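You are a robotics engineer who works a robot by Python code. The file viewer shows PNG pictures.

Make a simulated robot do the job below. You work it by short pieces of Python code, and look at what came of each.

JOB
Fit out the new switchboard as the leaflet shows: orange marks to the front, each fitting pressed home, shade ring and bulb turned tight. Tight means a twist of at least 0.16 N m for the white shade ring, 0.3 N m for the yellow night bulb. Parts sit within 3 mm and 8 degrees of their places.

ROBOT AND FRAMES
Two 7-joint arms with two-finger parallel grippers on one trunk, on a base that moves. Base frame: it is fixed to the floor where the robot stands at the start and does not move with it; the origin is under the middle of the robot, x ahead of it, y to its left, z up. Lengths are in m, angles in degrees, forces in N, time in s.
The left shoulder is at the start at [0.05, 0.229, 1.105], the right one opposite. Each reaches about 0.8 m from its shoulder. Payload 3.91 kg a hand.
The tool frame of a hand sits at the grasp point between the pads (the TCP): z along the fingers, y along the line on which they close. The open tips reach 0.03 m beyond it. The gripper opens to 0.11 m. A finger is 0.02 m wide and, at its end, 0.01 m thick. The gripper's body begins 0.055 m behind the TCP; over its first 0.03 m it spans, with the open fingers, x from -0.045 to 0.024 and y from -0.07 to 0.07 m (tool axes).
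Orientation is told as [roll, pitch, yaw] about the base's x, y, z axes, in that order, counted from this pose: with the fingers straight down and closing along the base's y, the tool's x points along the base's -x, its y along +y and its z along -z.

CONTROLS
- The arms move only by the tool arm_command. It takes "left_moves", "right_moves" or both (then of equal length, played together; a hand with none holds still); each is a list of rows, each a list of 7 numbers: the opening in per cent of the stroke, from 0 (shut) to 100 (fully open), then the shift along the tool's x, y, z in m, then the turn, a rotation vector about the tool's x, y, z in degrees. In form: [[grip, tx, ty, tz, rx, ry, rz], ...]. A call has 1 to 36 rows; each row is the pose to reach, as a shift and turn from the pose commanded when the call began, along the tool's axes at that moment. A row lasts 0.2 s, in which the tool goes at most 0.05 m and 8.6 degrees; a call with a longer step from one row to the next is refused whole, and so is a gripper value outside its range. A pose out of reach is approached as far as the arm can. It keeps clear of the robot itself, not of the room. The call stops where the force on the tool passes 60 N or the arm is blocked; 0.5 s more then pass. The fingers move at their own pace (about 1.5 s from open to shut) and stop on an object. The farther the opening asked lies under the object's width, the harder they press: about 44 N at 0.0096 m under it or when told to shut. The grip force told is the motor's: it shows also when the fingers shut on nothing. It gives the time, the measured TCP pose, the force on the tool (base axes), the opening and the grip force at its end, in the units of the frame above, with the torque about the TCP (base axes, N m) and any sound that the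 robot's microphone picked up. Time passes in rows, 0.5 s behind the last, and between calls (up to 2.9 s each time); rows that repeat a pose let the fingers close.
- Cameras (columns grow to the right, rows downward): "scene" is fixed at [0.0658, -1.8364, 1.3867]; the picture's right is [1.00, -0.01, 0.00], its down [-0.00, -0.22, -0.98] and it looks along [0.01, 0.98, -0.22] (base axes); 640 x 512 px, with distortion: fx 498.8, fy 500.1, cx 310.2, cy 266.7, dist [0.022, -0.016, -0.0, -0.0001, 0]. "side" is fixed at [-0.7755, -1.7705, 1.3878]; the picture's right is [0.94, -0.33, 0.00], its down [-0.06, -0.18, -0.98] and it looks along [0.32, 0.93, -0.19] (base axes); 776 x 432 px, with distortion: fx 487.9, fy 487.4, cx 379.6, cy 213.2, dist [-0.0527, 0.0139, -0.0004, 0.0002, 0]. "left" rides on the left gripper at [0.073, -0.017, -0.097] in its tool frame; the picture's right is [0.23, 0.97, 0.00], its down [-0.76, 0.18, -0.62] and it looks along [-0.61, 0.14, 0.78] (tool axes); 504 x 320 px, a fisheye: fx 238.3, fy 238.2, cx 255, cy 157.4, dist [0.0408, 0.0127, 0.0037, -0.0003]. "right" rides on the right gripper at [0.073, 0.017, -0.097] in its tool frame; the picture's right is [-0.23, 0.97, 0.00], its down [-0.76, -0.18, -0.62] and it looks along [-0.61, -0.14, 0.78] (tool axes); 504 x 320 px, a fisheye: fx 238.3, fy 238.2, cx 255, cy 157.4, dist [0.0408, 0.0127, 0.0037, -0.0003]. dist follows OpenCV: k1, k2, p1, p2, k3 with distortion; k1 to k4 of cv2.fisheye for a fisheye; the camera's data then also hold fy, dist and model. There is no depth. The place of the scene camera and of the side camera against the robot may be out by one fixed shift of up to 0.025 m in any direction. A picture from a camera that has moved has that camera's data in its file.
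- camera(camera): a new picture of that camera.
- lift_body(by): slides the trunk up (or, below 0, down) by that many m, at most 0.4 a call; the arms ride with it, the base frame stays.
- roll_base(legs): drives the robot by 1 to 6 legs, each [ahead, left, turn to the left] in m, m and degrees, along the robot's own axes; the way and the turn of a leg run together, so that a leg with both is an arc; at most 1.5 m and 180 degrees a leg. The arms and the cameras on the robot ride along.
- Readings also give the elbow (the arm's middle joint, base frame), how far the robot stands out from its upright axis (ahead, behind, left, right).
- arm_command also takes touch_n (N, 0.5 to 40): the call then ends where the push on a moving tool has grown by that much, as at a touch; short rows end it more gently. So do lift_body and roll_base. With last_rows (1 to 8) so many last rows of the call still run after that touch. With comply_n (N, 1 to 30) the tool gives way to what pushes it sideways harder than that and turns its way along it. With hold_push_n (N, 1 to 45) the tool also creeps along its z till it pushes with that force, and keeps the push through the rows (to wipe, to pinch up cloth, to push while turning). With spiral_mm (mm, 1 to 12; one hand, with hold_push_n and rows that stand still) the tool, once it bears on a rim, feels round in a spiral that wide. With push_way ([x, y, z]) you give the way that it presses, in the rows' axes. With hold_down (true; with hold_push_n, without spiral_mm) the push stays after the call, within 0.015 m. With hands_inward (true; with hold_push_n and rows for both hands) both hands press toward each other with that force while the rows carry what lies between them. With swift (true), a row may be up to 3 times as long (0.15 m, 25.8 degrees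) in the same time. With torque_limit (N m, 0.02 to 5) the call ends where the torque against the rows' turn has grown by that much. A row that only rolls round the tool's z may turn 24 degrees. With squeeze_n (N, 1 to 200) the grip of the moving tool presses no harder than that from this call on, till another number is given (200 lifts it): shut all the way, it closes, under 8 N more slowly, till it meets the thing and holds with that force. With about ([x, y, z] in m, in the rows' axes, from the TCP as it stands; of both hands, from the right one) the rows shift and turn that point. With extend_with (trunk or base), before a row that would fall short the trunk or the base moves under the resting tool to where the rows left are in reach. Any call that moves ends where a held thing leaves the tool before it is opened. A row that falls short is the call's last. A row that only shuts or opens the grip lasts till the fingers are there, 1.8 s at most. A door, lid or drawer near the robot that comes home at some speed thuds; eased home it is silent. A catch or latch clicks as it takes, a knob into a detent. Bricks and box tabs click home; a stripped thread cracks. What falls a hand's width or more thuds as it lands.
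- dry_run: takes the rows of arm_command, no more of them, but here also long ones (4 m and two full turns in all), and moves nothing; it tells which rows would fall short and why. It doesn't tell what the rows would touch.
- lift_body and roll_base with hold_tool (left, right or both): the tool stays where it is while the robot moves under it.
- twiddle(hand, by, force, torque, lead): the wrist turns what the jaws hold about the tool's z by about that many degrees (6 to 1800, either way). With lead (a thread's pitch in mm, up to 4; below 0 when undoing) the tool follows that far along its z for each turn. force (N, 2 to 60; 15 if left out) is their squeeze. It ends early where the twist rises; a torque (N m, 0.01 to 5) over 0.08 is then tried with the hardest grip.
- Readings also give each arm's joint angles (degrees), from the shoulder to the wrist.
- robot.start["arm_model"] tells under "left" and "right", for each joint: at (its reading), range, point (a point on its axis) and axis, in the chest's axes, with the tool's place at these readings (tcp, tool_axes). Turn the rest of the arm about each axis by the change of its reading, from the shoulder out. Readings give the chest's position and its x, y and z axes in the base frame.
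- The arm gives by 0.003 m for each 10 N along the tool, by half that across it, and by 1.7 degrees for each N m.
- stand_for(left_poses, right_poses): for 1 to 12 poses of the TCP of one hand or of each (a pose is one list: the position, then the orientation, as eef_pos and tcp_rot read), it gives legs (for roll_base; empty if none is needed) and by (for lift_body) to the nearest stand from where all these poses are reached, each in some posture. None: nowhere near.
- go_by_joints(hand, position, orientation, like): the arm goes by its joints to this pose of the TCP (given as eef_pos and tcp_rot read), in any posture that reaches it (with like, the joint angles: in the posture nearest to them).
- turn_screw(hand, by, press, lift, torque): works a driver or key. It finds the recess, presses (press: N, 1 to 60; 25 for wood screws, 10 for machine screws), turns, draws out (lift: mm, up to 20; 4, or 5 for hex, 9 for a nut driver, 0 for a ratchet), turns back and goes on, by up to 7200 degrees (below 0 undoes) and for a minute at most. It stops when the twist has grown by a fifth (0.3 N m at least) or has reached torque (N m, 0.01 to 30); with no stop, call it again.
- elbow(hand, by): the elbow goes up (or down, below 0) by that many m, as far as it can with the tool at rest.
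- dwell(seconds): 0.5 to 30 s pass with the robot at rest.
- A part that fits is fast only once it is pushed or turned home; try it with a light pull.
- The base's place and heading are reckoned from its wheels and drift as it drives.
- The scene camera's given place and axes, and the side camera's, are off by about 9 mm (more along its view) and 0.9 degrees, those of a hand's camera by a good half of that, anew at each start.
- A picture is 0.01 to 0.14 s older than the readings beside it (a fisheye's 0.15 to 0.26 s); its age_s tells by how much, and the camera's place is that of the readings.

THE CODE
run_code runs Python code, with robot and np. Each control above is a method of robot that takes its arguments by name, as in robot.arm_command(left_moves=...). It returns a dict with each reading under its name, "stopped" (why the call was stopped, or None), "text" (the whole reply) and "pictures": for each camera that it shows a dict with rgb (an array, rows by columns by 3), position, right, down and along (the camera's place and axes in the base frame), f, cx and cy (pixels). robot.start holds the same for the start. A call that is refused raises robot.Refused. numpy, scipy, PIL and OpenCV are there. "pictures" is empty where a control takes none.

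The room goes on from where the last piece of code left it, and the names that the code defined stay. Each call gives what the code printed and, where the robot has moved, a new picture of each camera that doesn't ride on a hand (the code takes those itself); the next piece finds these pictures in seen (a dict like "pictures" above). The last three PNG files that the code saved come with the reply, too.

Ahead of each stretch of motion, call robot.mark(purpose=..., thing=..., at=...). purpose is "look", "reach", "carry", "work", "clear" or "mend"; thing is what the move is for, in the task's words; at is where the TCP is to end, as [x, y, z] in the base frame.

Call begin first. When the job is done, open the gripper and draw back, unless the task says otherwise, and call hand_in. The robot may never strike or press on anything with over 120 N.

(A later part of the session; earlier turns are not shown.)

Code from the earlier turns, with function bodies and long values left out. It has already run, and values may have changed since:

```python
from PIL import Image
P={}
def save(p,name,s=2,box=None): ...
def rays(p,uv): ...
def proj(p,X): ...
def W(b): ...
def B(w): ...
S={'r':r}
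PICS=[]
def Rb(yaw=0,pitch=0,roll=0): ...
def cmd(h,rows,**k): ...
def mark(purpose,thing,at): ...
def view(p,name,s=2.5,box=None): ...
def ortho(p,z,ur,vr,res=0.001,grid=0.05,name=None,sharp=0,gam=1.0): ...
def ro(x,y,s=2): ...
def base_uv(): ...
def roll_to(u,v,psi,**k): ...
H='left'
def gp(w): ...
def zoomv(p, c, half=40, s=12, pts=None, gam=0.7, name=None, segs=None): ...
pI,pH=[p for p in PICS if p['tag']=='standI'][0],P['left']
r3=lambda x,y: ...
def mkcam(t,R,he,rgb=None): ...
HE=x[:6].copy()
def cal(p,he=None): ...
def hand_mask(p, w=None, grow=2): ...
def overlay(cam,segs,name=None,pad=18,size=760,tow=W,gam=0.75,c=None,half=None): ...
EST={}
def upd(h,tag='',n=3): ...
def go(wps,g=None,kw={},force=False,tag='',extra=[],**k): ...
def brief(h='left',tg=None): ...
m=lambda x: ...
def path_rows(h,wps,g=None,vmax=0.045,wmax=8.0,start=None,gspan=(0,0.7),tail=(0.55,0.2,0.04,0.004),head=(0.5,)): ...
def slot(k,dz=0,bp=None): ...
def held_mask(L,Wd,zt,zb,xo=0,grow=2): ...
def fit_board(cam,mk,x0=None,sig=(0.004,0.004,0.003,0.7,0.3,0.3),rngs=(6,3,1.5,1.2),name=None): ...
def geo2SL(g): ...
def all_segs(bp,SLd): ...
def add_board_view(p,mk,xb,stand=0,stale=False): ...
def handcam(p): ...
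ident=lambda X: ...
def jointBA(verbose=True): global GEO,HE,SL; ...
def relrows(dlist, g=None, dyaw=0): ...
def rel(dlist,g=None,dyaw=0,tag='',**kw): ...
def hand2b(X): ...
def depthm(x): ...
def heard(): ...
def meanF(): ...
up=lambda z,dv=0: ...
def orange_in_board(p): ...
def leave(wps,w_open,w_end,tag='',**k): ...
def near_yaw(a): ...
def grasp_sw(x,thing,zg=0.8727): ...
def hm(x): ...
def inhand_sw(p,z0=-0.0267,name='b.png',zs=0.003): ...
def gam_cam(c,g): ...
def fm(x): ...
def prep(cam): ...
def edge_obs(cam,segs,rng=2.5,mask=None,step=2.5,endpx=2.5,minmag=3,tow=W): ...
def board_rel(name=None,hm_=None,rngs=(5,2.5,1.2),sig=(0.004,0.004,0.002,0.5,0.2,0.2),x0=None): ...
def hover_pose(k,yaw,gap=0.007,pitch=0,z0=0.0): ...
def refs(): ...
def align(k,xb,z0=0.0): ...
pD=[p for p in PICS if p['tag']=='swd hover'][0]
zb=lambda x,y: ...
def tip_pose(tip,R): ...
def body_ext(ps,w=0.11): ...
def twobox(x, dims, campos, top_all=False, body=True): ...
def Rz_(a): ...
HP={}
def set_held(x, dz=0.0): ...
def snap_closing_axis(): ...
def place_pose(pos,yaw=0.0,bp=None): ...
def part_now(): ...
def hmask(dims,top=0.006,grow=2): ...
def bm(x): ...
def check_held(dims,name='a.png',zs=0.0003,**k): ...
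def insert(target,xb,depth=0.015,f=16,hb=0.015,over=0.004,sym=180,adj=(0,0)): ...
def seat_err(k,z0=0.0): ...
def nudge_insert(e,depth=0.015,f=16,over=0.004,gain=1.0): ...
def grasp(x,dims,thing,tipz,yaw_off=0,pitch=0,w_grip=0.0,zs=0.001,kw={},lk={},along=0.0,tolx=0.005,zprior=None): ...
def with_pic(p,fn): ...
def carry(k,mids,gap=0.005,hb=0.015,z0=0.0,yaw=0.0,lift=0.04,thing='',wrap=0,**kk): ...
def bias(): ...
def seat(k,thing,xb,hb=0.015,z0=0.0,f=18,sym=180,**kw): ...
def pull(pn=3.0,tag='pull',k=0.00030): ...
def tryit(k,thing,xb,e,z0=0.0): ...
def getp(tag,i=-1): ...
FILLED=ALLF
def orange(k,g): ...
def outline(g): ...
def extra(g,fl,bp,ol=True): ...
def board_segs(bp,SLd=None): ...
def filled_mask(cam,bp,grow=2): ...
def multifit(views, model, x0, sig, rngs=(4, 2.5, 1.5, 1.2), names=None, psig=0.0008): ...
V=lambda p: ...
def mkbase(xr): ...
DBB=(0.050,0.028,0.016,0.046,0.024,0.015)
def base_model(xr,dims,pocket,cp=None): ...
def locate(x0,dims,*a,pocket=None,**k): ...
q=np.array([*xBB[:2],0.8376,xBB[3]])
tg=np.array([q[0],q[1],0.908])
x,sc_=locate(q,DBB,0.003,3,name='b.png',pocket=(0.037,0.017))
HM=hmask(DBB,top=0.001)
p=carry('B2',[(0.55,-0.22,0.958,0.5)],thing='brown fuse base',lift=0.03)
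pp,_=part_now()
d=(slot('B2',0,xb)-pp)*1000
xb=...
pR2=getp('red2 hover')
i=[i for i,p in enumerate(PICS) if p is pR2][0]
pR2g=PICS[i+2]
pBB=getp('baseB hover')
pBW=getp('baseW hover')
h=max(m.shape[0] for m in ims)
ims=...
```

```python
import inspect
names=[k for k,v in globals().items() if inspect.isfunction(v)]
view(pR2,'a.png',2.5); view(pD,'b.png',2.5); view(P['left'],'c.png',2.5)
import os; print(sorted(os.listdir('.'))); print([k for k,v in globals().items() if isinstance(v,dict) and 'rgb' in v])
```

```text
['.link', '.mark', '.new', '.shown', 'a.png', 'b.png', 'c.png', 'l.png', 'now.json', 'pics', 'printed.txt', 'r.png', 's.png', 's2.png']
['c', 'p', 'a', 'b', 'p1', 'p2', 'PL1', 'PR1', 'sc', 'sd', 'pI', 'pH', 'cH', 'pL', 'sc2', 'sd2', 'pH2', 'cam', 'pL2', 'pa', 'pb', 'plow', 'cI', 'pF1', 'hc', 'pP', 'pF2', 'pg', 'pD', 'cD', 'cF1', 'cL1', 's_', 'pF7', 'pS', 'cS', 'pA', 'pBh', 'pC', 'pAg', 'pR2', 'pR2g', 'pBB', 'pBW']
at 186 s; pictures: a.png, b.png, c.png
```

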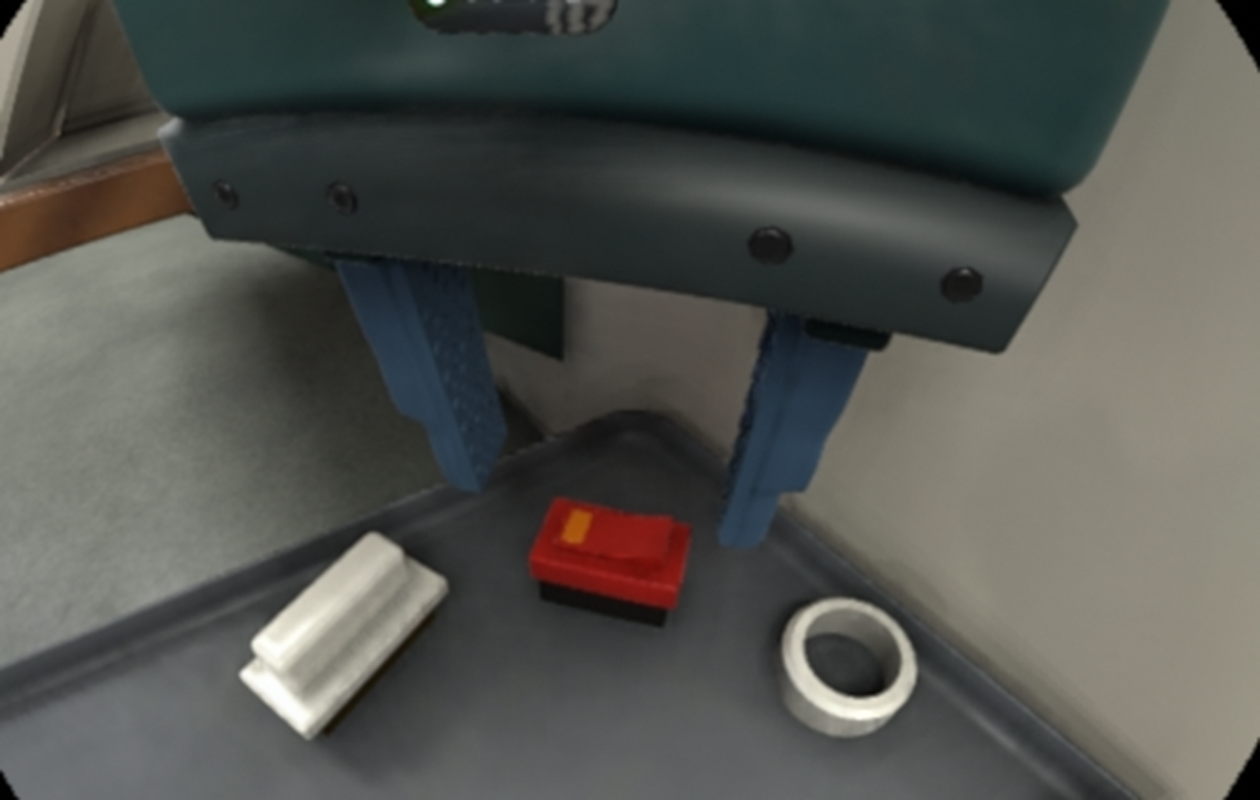

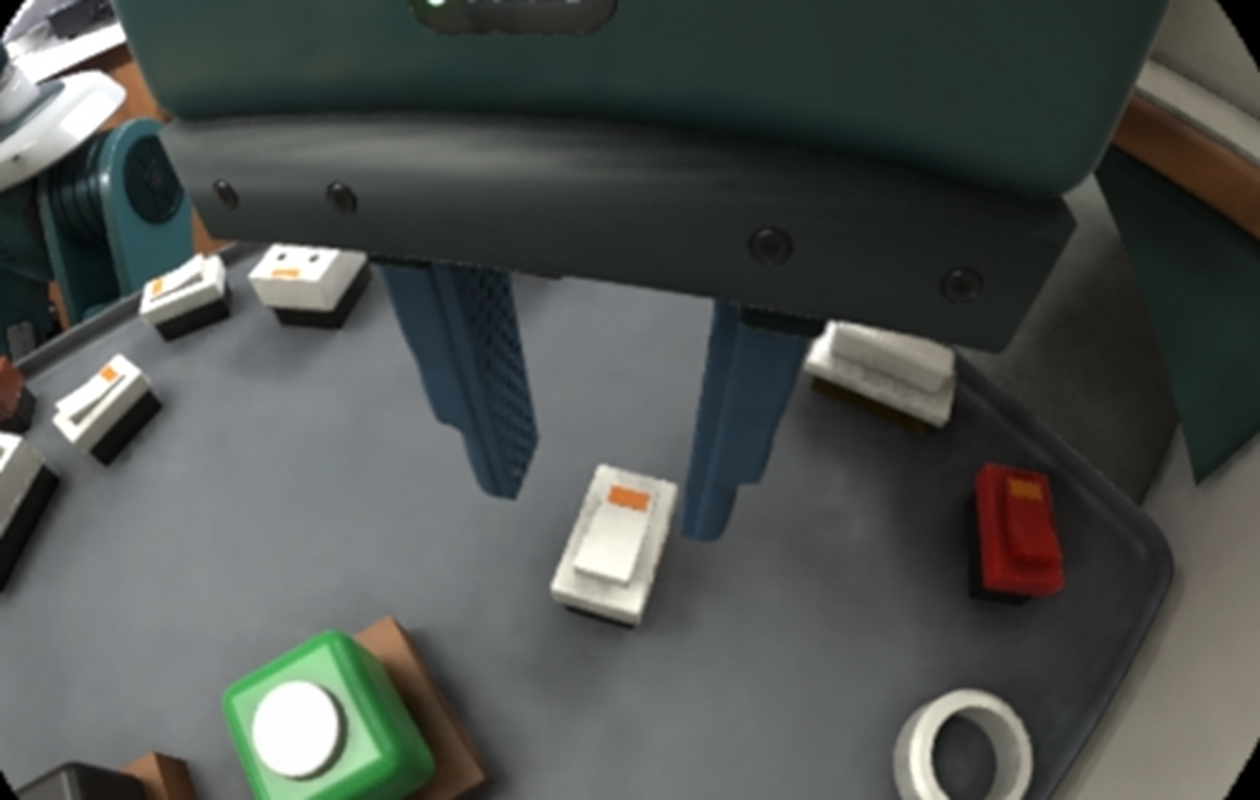

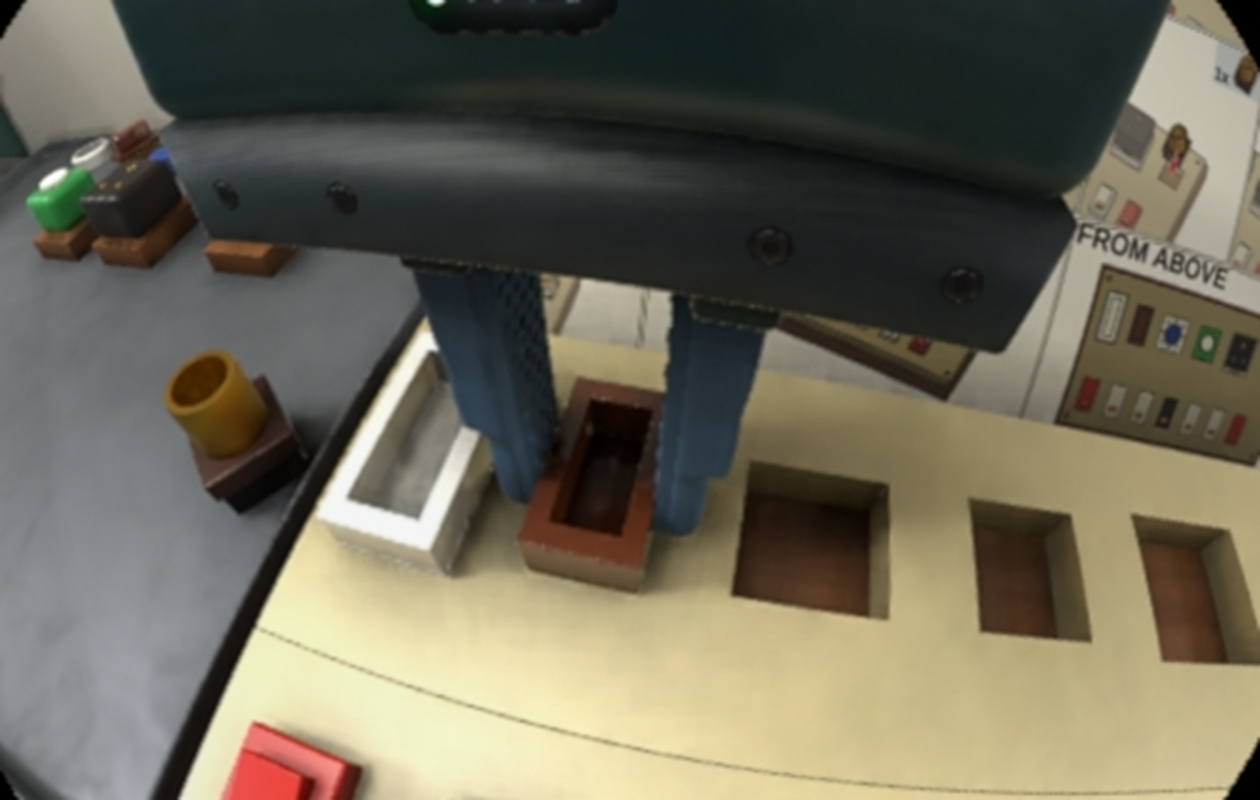

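```python
ims=[]
for p in (pR2,pR2g,pD):
    c=proj(cal(p),W([[0.724,0.278,0.84]]))[0]; print(c, B(cal(p)['position']))
    ims.append(zoomv(p,c,55,7,gam=0.8)[0])
Image.fromarray(np.concatenate(ims[:2],1)).save('a.png'); Image.fromarray(ims[2]).save('b.png')
for p in PICS:
    try:
        cm=cal(p); c=proj(cm,W([[0.724,0.278,0.84]]))[0]; d=np.linalg.norm(B(cm['position'])-[0.724,0.278,0.84])
        if 0<c[0]<504 and 0<c[1]<320 and d<0.3 and not hand_mask(p)[int(c[1]),int(c[0])]: print(p['tag'],c.round(),round(d,3))
    except Exception as e: pass
```

```text
[364.4765  70.5576] [0.7267 0.1691 0.9833]
[388.6595  89.7858] [0.7335 0.176  0.9496]
[145.6786 172.1856] [0.7788 0.1005 1.0066]
swd hover [146. 172.] 0.25
red2 hover [364.  71.] 0.18
low [389.  90.] 0.15
grip [389.  90.] 0.15
at 186 s; pictures: a.png, b.png
```

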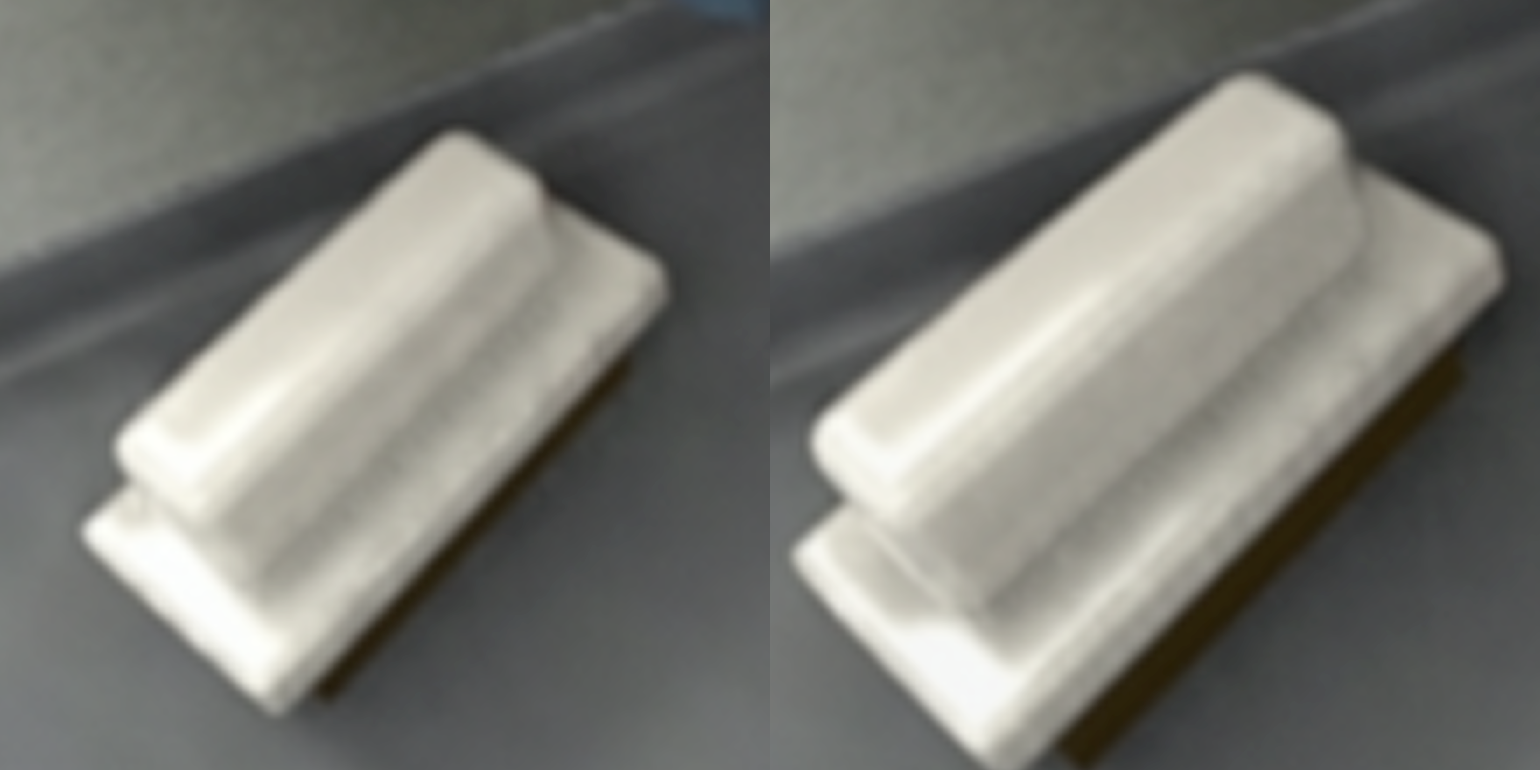

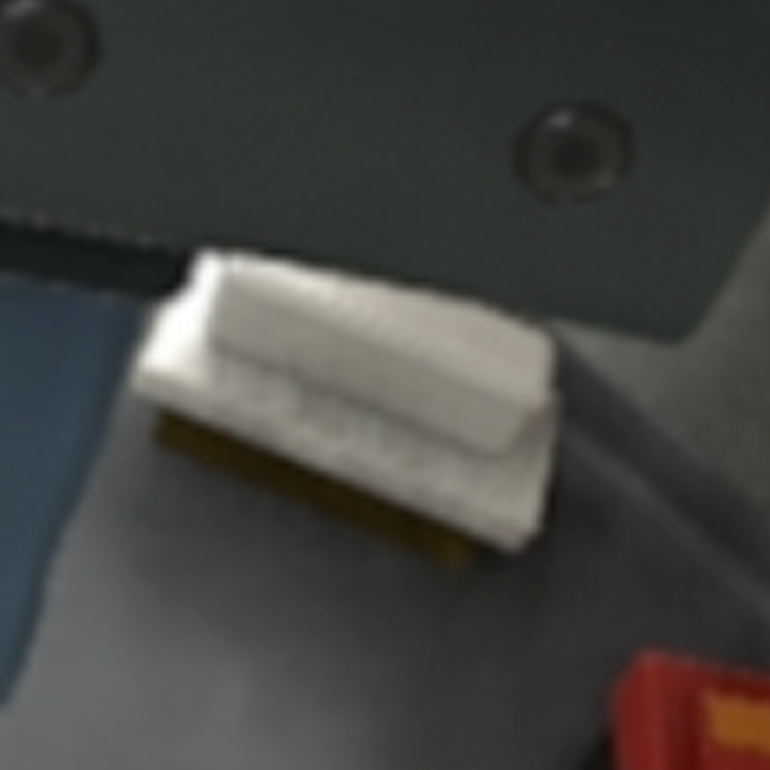

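```python
import itertools
EDG=[(ax,s1,s2) for ax in range(3) for s1 in(-1,1) for s2 in(-1,1)]
def box_edge(b,e,cp):
    cx,cy,z0,z1,L,Wd,yaw,r=b[:8]; Rm=Rz_(yaw); c=np.array([cx,cy,(z0+z1)/2]); h=np.array([L/2,Wd/2,(z1-z0)/2])-r
    ax,s1,s2=e; o=[i for i in range(3) if i!=ax]; m=np.zeros(3); m[o[0]]=s1*h[o[0]]; m[o[1]]=s2*h[o[1]]; d=np.zeros(3); d[ax]=h[ax]
    lc=(cp-c)@Rm; v1=s1*(lc[o[0]]-m[o[0]])>r; v2=s2*(lc[o[1]]-m[o[1]])>r
    if r>0:
        ray=lc-m; ray[ax]=0; n=np.cross(d/np.linalg.norm(d),ray); n/=np.linalg.norm(n); out=np.zeros(3); out[o[0]]=s1; out[o[1]]=s2
        if v1!=v2: m=m+n*r*np.sign(n@out)
        else: m=m+out*r/np.sqrt(2)
    return c+Rm@(m-d),c+Rm@(m+d),int(v1)+int(v2)
def hit_box(b,X,cp,grow=0.0):
    cx,cy,z0,z1,L,Wd,yaw,r=b[:8]; Rm=Rz_(yaw); c=np.array([cx,cy,(z0+z1)/2]); h=np.array([L/2,Wd/2,(z1-z0)/2])+grow
    o=(X-c)@Rm; d=(cp-X)@Rm+1e-12; t1=(-h-o)/d; t2=(h-o)/d; lo=np.minimum(t1,t2).max(1); hi=np.maximum(t1,t2).min(1)
    return (lo<hi)&(hi>0.012)
def freeze(boxes,cp,minlen=0.004):
    # list of (box, edge, t0, t1); box flag (9th): 's' silhouettes, 'a' all seen edges, 'n' no bottom edges, 'x' only hides, 'p' pocket rim
    out=[]
    for i,b in enumerate(boxes):
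        fl=b[8] if len(b)>8 else 's'
        if 'x' in fl: continue
        for e in EDG:
            A,Bq,nv=box_edge(b,e,cp)
            if 'p' in fl:
                if not(e[0]!=2 and e[2]==1): continue
            elif nv==0 or (nv==2 and 'a' not in fl): continue
            if 'n' in fl and e[0]!=2 and e[2]==-1: continue
            if 't' in fl and e[0]!=2 and e[2]==1: continue
            ts=np.linspace(0,1,41); X=A+np.outer(ts,Bq-A); ok=np.ones(41,bool)
            for j,bj in enumerate(boxes):
                if j!=i and not(len(bj)>8 and 'p' in bj[8]) and 'p' not in fl: ok&=~hit_box(bj,X,cp,0.0003)
            d=np.diff(np.r_[0,ok.astype(int),0])
            for a,c_ in zip(np.where(d==1)[0],np.where(d==-1)[0]-1):
                if (ts[c_]-ts[a])*np.linalg.norm(Bq-A)>minlen: out.append((i,e,ts[a],ts[c_]))
    return out
def thaw(fr,boxes,cp):
    s=[]
    for i,e,a,b in fr:
        A,Bq,_=box_edge(boxes[i],e,cp); s.append((A+a*(Bq-A),A+b*(Bq-A)))
    return s
def stackmodel(fn,xr):
    cache={}
    def m(x,cp):
        k=tuple(np.round(cp,5))
        if k not in cache: cache[k]=freeze(fn(xr),cp)
        return thaw(cache[k],fn(x),cp)
    return m
def carr(x):
    cx,cy,z,yaw,L,Wd,hp,hl,hw,hh,l,w,hb=x
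    return [(cx,cy,z,z+hp,L,Wd,yaw,0.0008,'s'),(cx,cy,z+hp-0.003,z+hp+hh,hl,hw,yaw,0.0025,'sn'),(cx,cy,z-hb,z,l,w,yaw,0,'st')]
x0=np.array([0.724,0.278,0.835,25,0.058,0.028,0.004,0.048,0.014,0.016,0.050,0.020,0.012])
vs=[V(pR2),V(pR2g),V(pD)]
ims=[overlay(c,stackmodel(carr,x0)(x0,B(c['position'])),None,pad=10,size=460) for c,_ in vs]; h=max(m.shape[0] for m in ims)
Image.fromarray(np.concatenate([np.pad(m,((0,h-m.shape[0]),(0,4),(0,0))) for m in ims],1)).save('a.png')
x=multifit(vs,stackmodel(carr,x0),x0,[.003,.003,.002,3,.003,.003,.001,.003,.002,.003,.001,.001,.002],rngs=(5,4,2.5,1.5,1.2),names='b.png')
```

```text
fit [ 0.7224  0.2756  0.8358 24.2481  0.0594  0.0274  0.0057  0.0467  0.0126  0.0164  0.05    0.0268 -0.0001] [(122, 0.13), (134, 0.2), (54, 0.23)] [ 0.2  0.4  0.1  0.5  0.1  0.5 -1.2 -1.1 -0.4]
at 186 s; pictures: a.png, b.png
```

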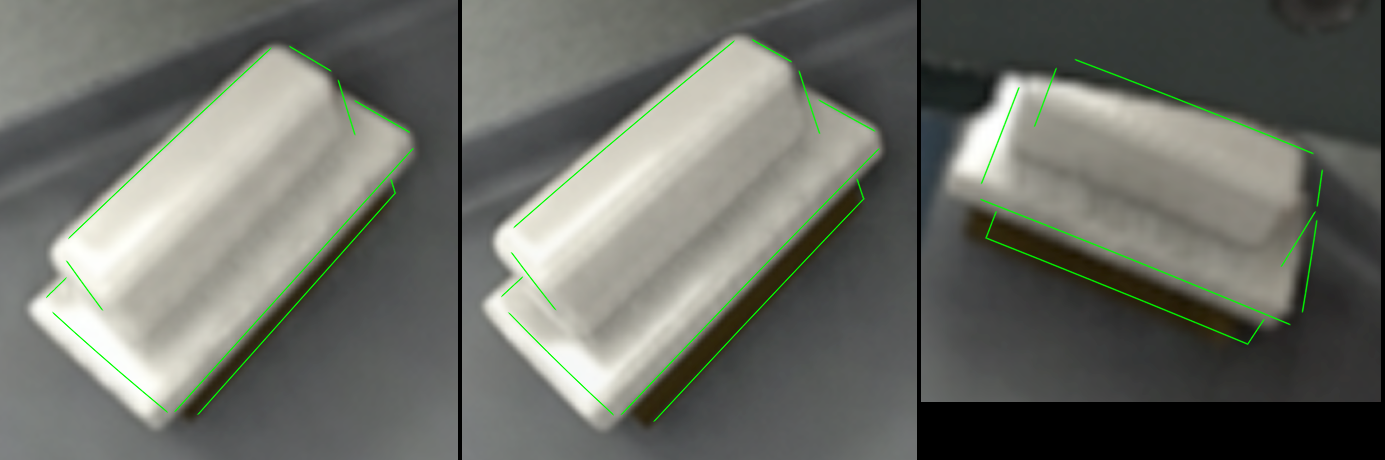

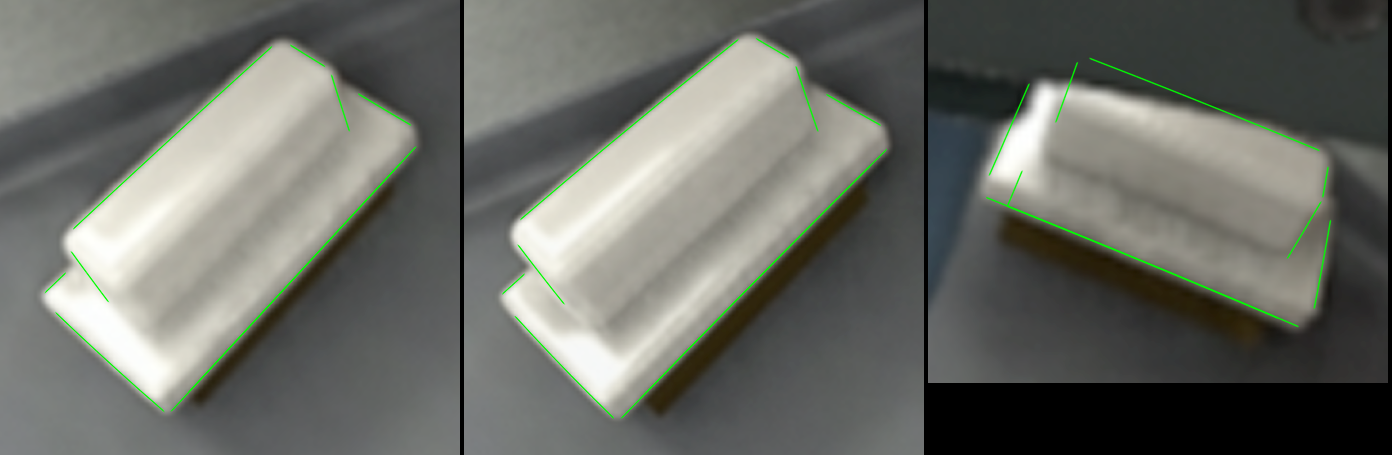

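```python
x0=x.copy(); x0[10:]=[0.050,0.020,0.013]
x=multifit(vs,stackmodel(carr,x0),x0,[.003,.003,.002,3,.003,.003,.001,.003,.002,.003,.002,.0005,.002],rngs=(1.5,1.2,1.0,1.0),names='b.png')
XCW=x.copy()
# brown carrier pictures
for p in PICS:
    try:
        cm=cal(p); c=proj(cm,W([[0.822,0.088,0.84]]))[0]; d=np.linalg.norm(B(cm['position'])-[0.822,0.088,0.84])
        if 5<c[0]<500 and 5<c[1]<315 and d<0.33 and not hand_mask(p)[int(c[1]),int(c[0])]: print(p['tag'],c.round(),round(d,3),B(cm['position']).round(3))
    except Exception as e: pass
```

```text
fit [ 0.7223  0.2752  0.8359 24.2589  0.0591  0.0271  0.0062  0.0469  0.0124  0.0161  0.0491  0.0201  0.0117] [(124, 0.14), (126, 0.21), (33, 0.3)] [ 0.2  0.5  0.   0.5  0.2  0.4 -1.1 -1.1 -0.4]
at 186 s; pictures: b.png
```

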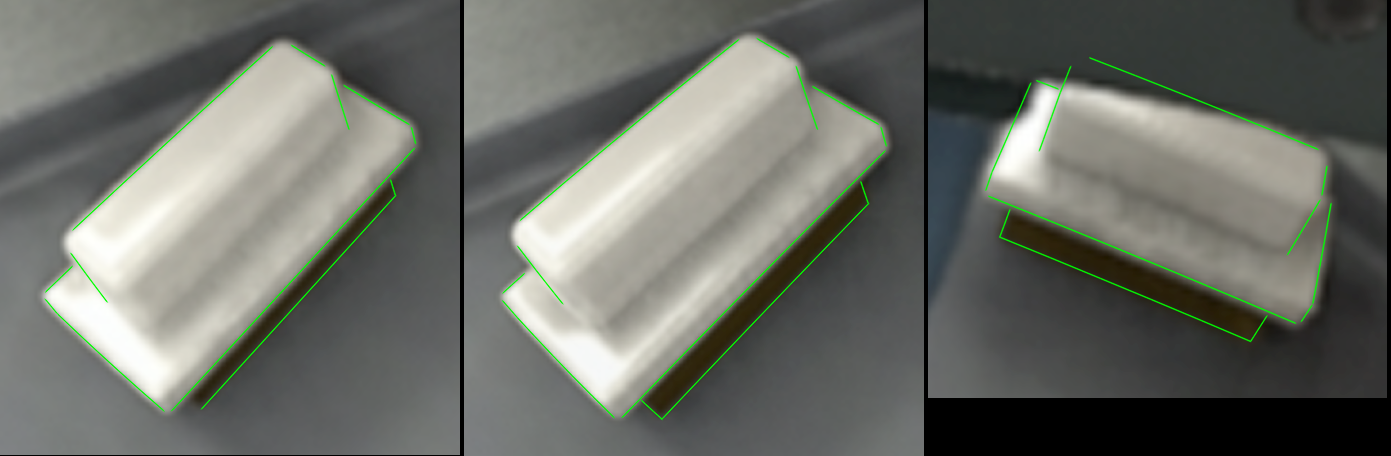

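```python
view(pBB,'a.png',2.5); view(pBW,'b.png',2.5); view(pI,'c.png',2.5)
for p in (pBB,pBW,pI):
    cm=cal(p); print(proj(cm,W([[0.822,0.088,0.84]]))[0],B(cm['position']))
```

```text
[ 27.7558 203.9493] [ 0.4881 -0.1646  1.0079]
[446.5348 203.7191] [ 0.4921 -0.0421  1.012 ]
[462.7034 105.6193] [ 0.4389 -0.2747  1.26  ]
at 186 s; pictures: a.png, b.png, c.png
```

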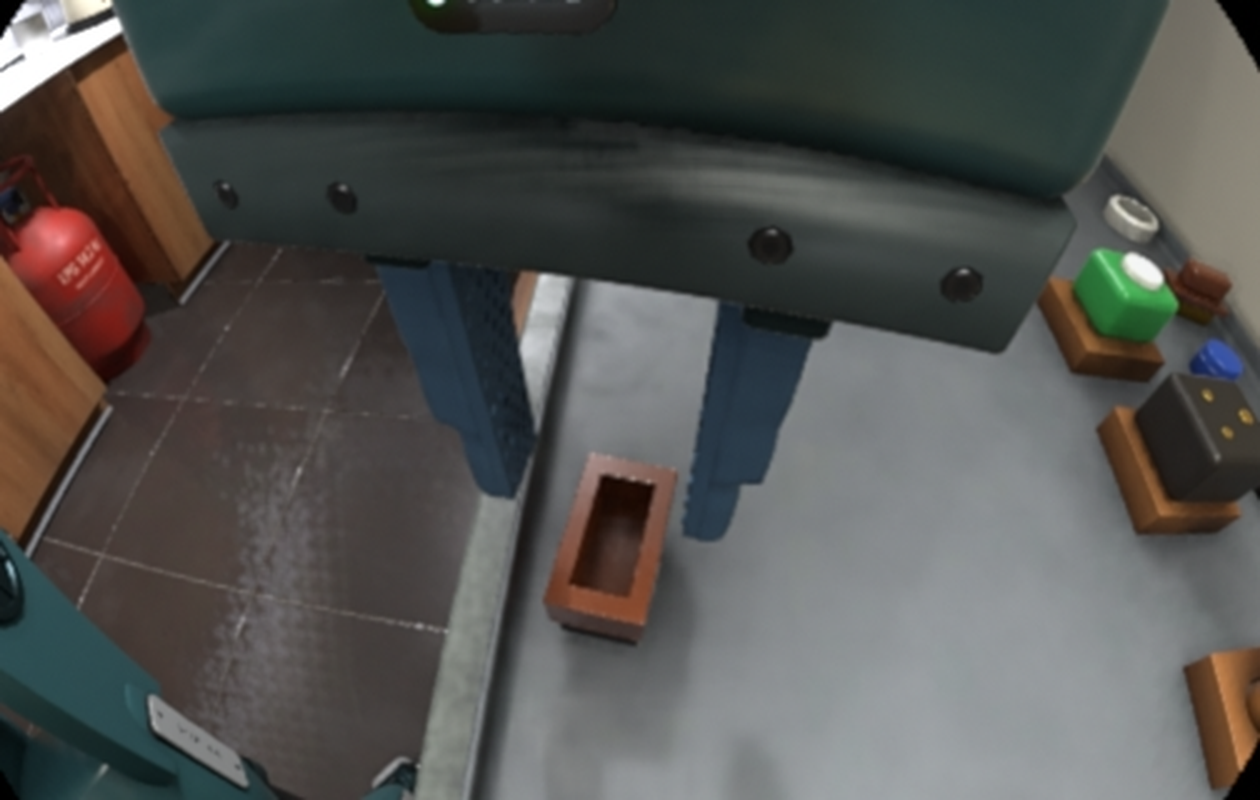

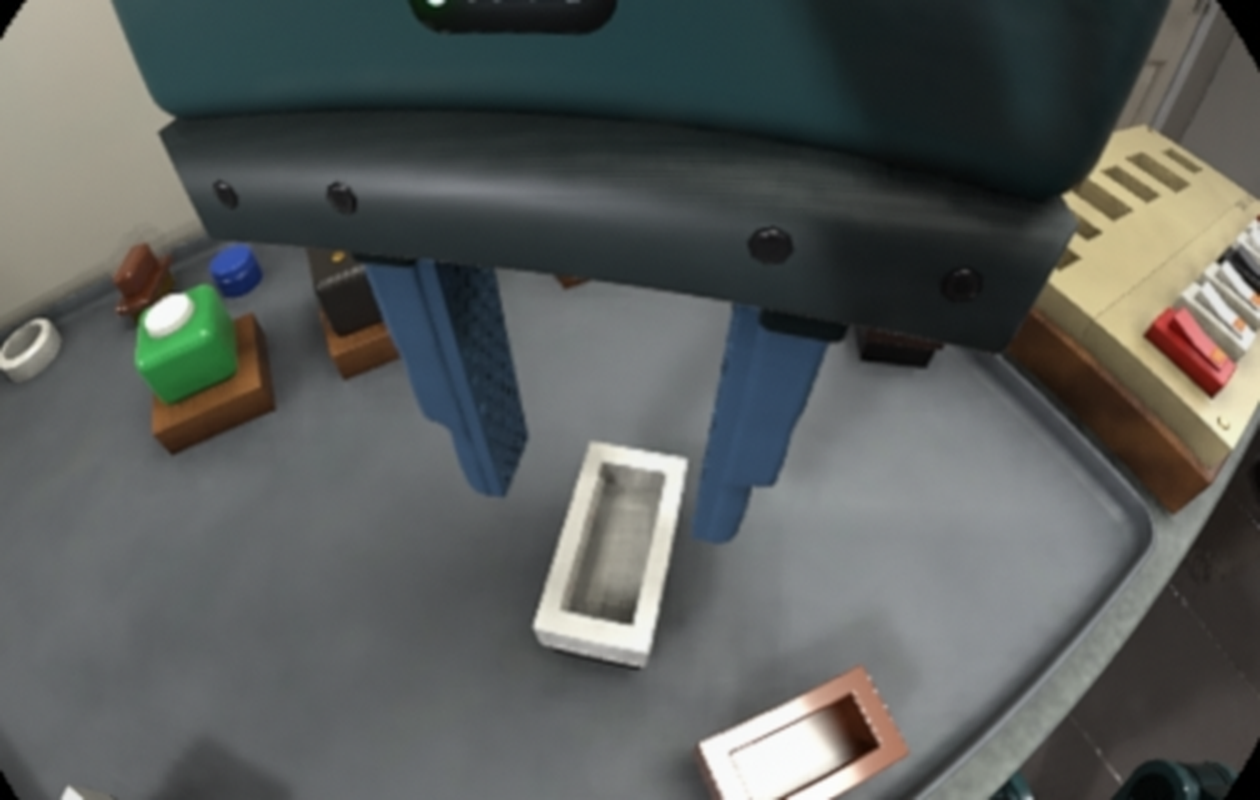

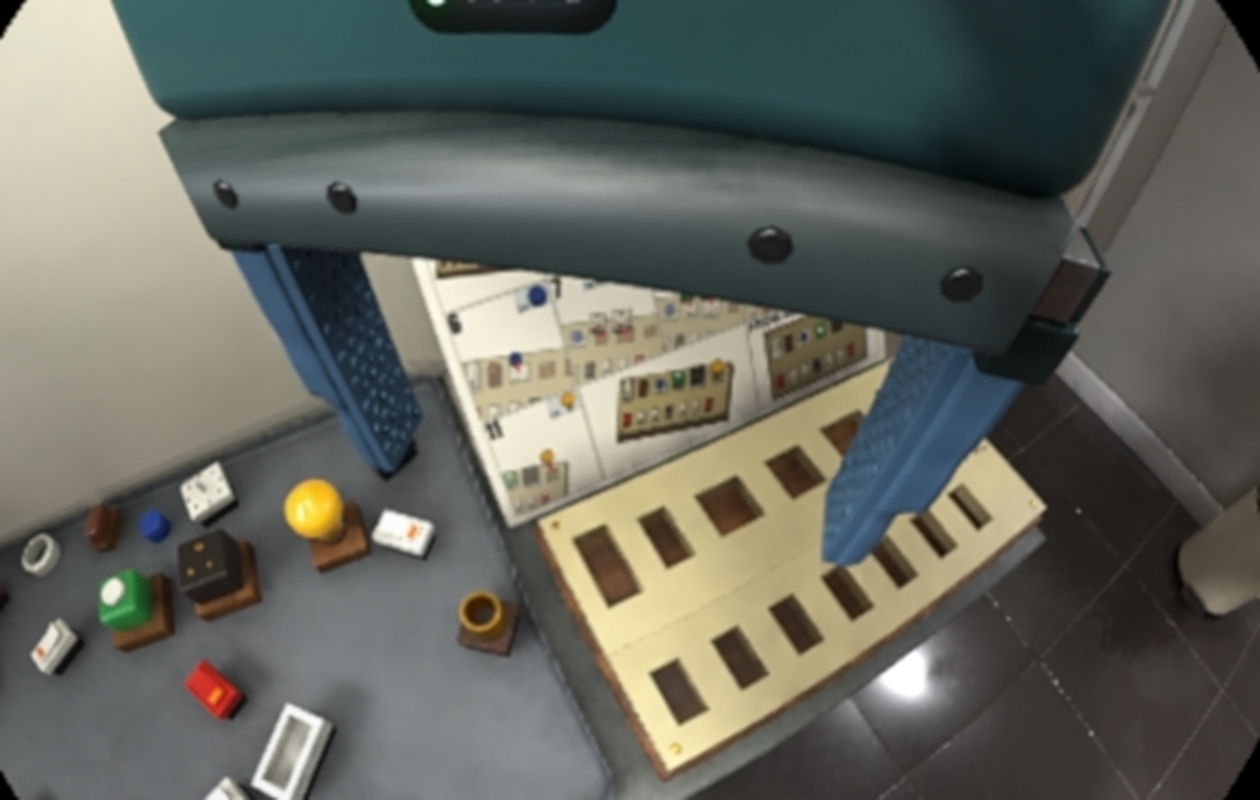

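```python
sc3=robot.camera(camera='scene')['pictures']['scene']; sd3=robot.camera(camera='side')['pictures']['side']
print(proj(sc3,W([[0.66,0.35,0.955],[0.875,0.35,0.955]])),proj(sd3,W([[0.66,0.35,0.955],[0.875,0.35,0.955]])))
save(sc3['rgb'],'a.png',5,(380,200,600,360)) 
ims=[]
for p in (pR2,pR2g,pD):
    cm=cal(p); segs=[(np.array([0.66,0.35,z]),np.array([0.875,0.35,z])) for z in (0.955,0.94)]
    L=[proj(cm,W(np.linspace(a,b,12))) for a,b in segs]
    ims.append(zoomv(cm,(252,160),(252,160),1.5,segs=L)[0])
Image.fromarray(np.concatenate(ims,0)).save('b.png')
```

```text
[[405.5786 248.9696]
 [445.6329 246.7889]] [[472.369  202.5219]
 [499.6745 198.9798]]
at 186 s; pictures: a.png, b.png
```

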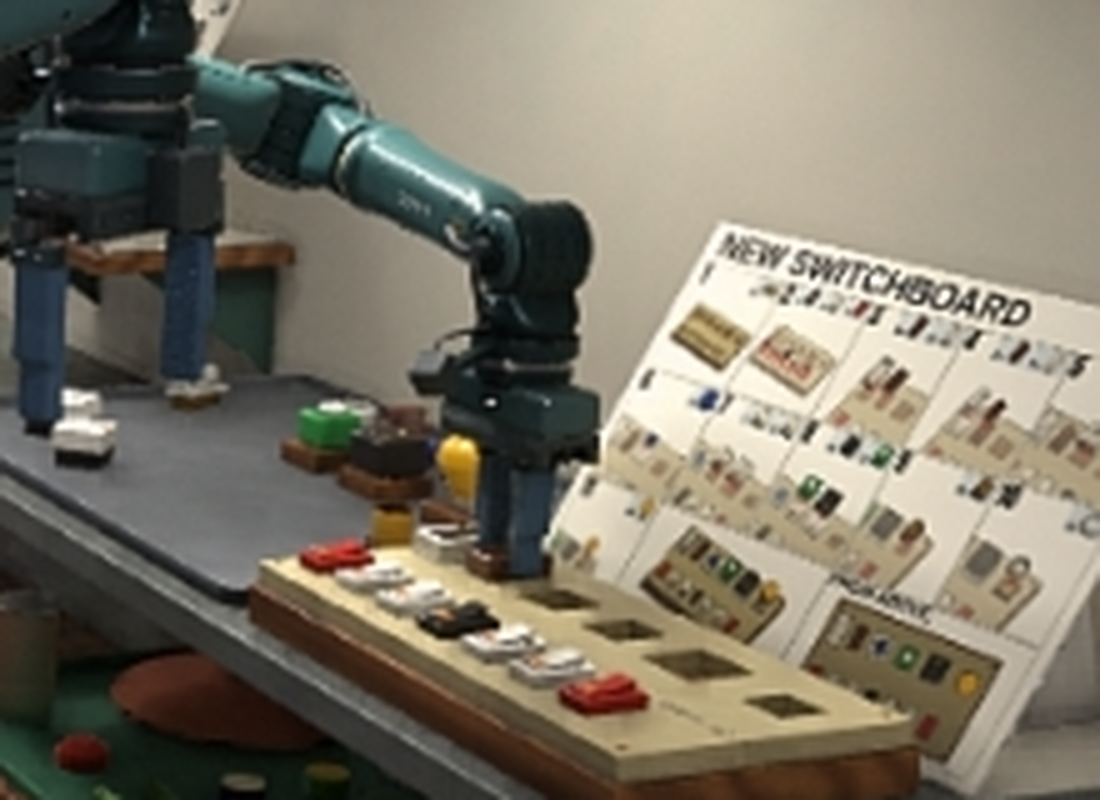

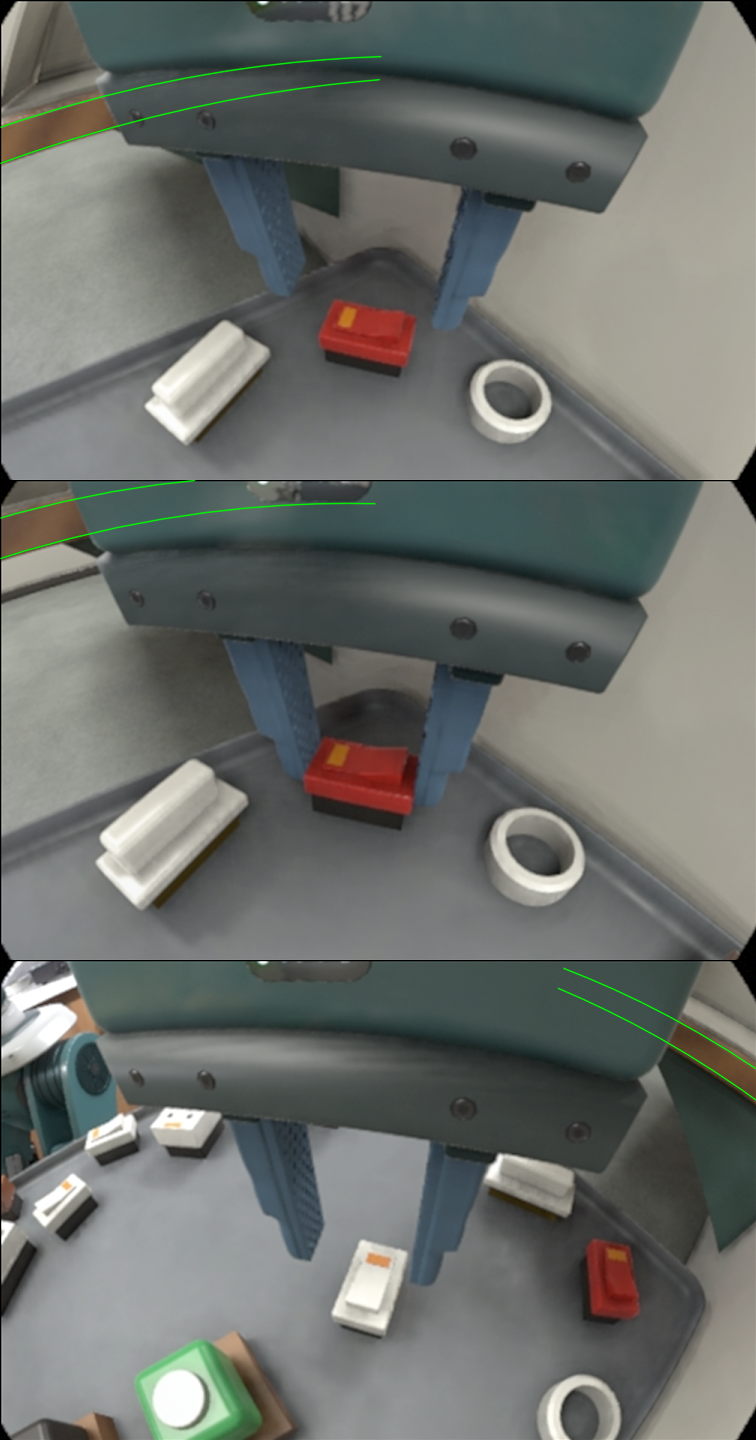

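```python
def shm(x,cp):
    us=np.linspace(0.64,0.86,12)
    return [(np.array([a,x[0],z]),np.array([b,x[0],z])) for z in x[1:3] for a,b in zip(us[:-1],us[1:])]
for v0 in (0.34,0.35,0.37):
    xs=multifit([V(pR2),V(pR2g),V(pD)],shm,[v0,0.955,0.94],[0.03,0.005,0.005],rngs=(6,4,2.5,1.5),names='a.png')
print(proj(sc3,W([[0.875,xs[0],xs[1]]])))
# gripper body corners seen from the hand camera (x=+0.024 face assumed)
c0=mkcam(np.zeros(3),np.eye(3),HE)
for xy in [(160,130),(212,240),(1075,222),(1003,350),(172,118),(1070,192),(120,10),(1160,10)]:
    d=rays(c0,[ro(xy[0],xy[1],2.5)])[0]; o=np.array(c0['position'])
    print(xy,[(o+d*(xx-o[0])/d[0]).round(4) for xx in (0.024,0.03)])
save(sc3['rgb'],'b.png',6,(350,130,500,290))
```

```text
fit [0.3457 0.9583 0.9388] [(58, 0.5), (35, 0.29), (52, 0.63)] [ 0.  44.6 -9.9 -0.  -0.2  0.2 -0.  -0.8  1. ]
fit [0.3489 0.9559 0.9388] [(61, 0.5), (36, 0.32), (54, 0.22)] [  0.   14.2  -3.3   0.    0.   -0.   -0.  -61.   16.6]
fit [0.3695 0.9566 0.9373] [(62, 0.57), (35, 0.38), (22, 0.06)] [-0.  -0.8 -3.1 -0.   0.6  0.1  0.   0.1  1. ]
[[443.5601 245.7922]]
(160, 130) [array([ 0.024 ,  0.0517, -0.0742]), array([ 0.03  ,  0.0429, -0.0772])]
(212, 240) [array([ 0.024 ,  0.052 , -0.0559]), array([ 0.03  ,  0.0432, -0.061 ])]
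(1075, 222) [array([ 0.024 , -0.0529, -0.0738]), array([ 0.03  , -0.049 , -0.0768])]
(1003, 350) [array([ 0.024 , -0.0532, -0.0563]), array([ 0.03  , -0.0493, -0.0614])]
(172, 118) [array([ 0.024 ,  0.0481, -0.0758]), array([ 0.03  ,  0.0398, -0.0785])]
(1070, 192) [array([ 0.024 , -0.0509, -0.0766]), array([ 0.03  , -0.0473, -0.0793])]
(120, 10) [array([ 0.024 ,  0.0495, -0.0906]), array([ 0.03  ,  0.041 , -0.0915])]
(1160, 10) [array([ 0.024 , -0.0515, -0.0943]), array([ 0.03  , -0.0477, -0.0948])]
at 186 s; pictures: a.png, b.png
```

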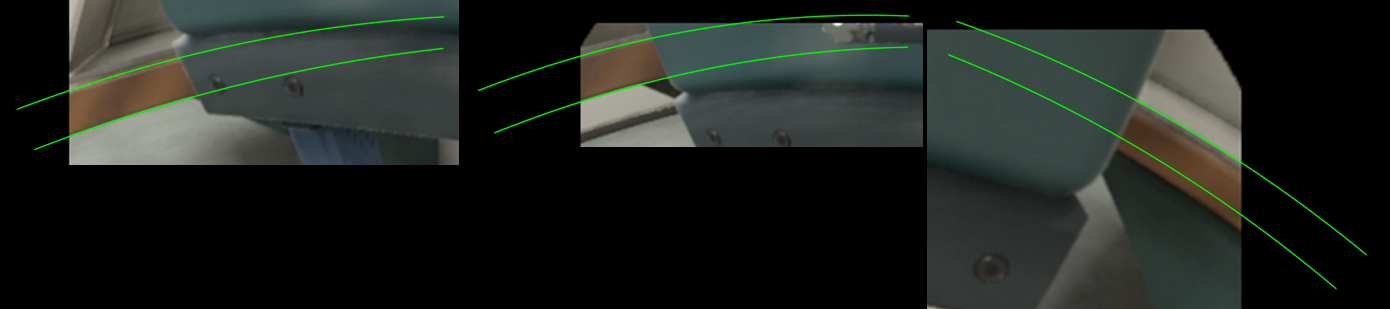

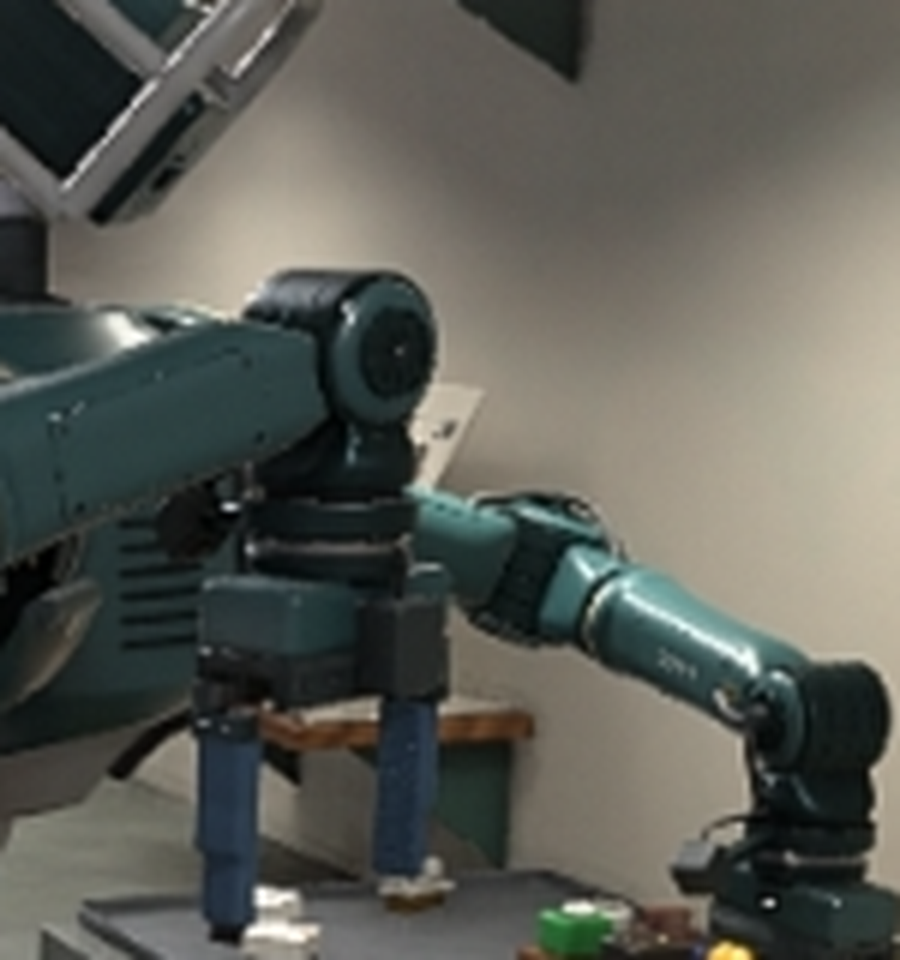

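```python
p0=B(EST[H][0]); print(p0, S['r']['left_joint angles'], base_uv())
Rc_=Rb(24.3,-8)
hvW=tip_pose(np.array([0.722-0.006,0.275-0.012,0.885]),Rc_)
pre=(hvW[0]-W([0,0.15,0]),Rc_)
wps=[(W(p0+[0,0,0.05]),EST[H][1]),(W([0.615,-0.27,0.985]),Rb(5,-1)),(W([0.67,-0.05,0.985]),Rb(17,-5)),pre]
rows=path_rows(H,wps,gp(0.032),start=EST[H]); print(len(rows)); print(robot.dry_run(left_moves=rows)['text'])
gW=tip_pose(np.array([0.722,0.275-0.15,0.844]),Rc_)
rows=path_rows(H,wps+[gW],gp(0.032),start=EST[H]); print(len(rows)); print(robot.dry_run(left_moves=rows)['text'])
def body2(ps):
    p,R=ps; pts=[[a,b,c] for a in(-0.045,0.024) for b in(-0.054,0.054) for c in(-0.055,-0.12)]+[[0.073+a,-0.021+b,-0.097+c] for a in(-0.02,0.028) for b in(-0.022,0.022) for c in(-0.03,0.014)]
    Q=B(p+np.array(pts)@R.T); return Q.min(0).round(3),Q.max(0).round(3)
print(body2(hvW),body2(tip_pose(np.array([0.722,0.275,0.844]),Rc_)))
```

```text
[ 0.5931 -0.3885  0.904 ] [63.5, 54.9, -80.9, 107.5, -108.4, 82.5, -87.4] (np.float64(0.11089089067802728), np.float64(-0.30787292892463575), -39.900000000000006)
17
every row is in reach
18
every row is in reach
(array([0.604, 0.174, 0.968]), array([0.768, 0.326, 1.042])) (array([0.61 , 0.186, 0.927]), array([0.774, 0.338, 1.001]))
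at 186 s; pictures: scene, side
```

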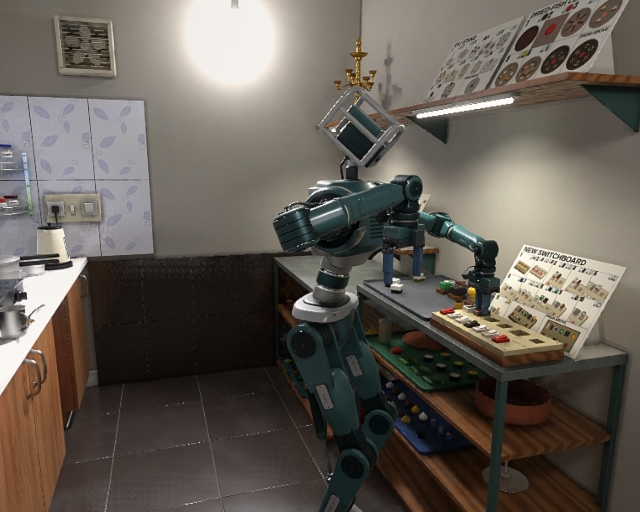

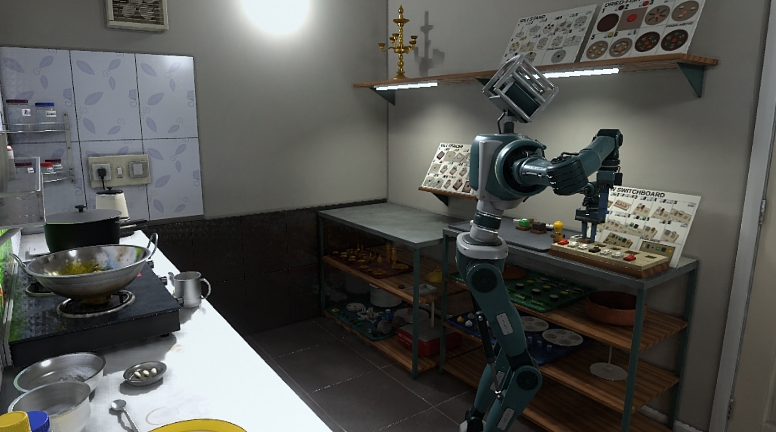

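```python
mark('reach','white fuse carrier',hvW[0])
p=leave(wps,0.034,0.032,tag='pre carrierW')
view(p,'a.png',2)
r=roll_to(0.11,-0.158,-40); p=upd(H,'carrierW hover'); brief(H,hvW); pCW=p
view(p,'b.png',2.5)
```

```text
t=189.6 uvz [0.7149 0.1097 0.9191] rpy [-0.1 -7.7 24.1] F [ 0.4  0.1 -0.3] T [-0.02  0.01  0.  ] w 0.0323 g 0.0 q [64, 109, -99, 81, -80, 52, -146] zc 1.2253 ('err', [3.0, -1.5, 2.1])
   >> left joints allow a turn about the tool's z of: [20.0, -320.0]
base [  0.1141  -0.1631 -40.4   ] stopped None
t=191.4 uvz [0.7153 0.2554 0.9193] rpy [-0.  -7.7 23.9] F [ 0.2  0.1 -0.4] T [-0.01 -0.01 -0.01] w 0.0323 g 0.1 q [64, 109, -99, 82, -80, 52, -146] zc 1.226 ('err', [3.4, -5.7, 2.4])
at 191 s; pictures: scene, side, a.png, b.png
```

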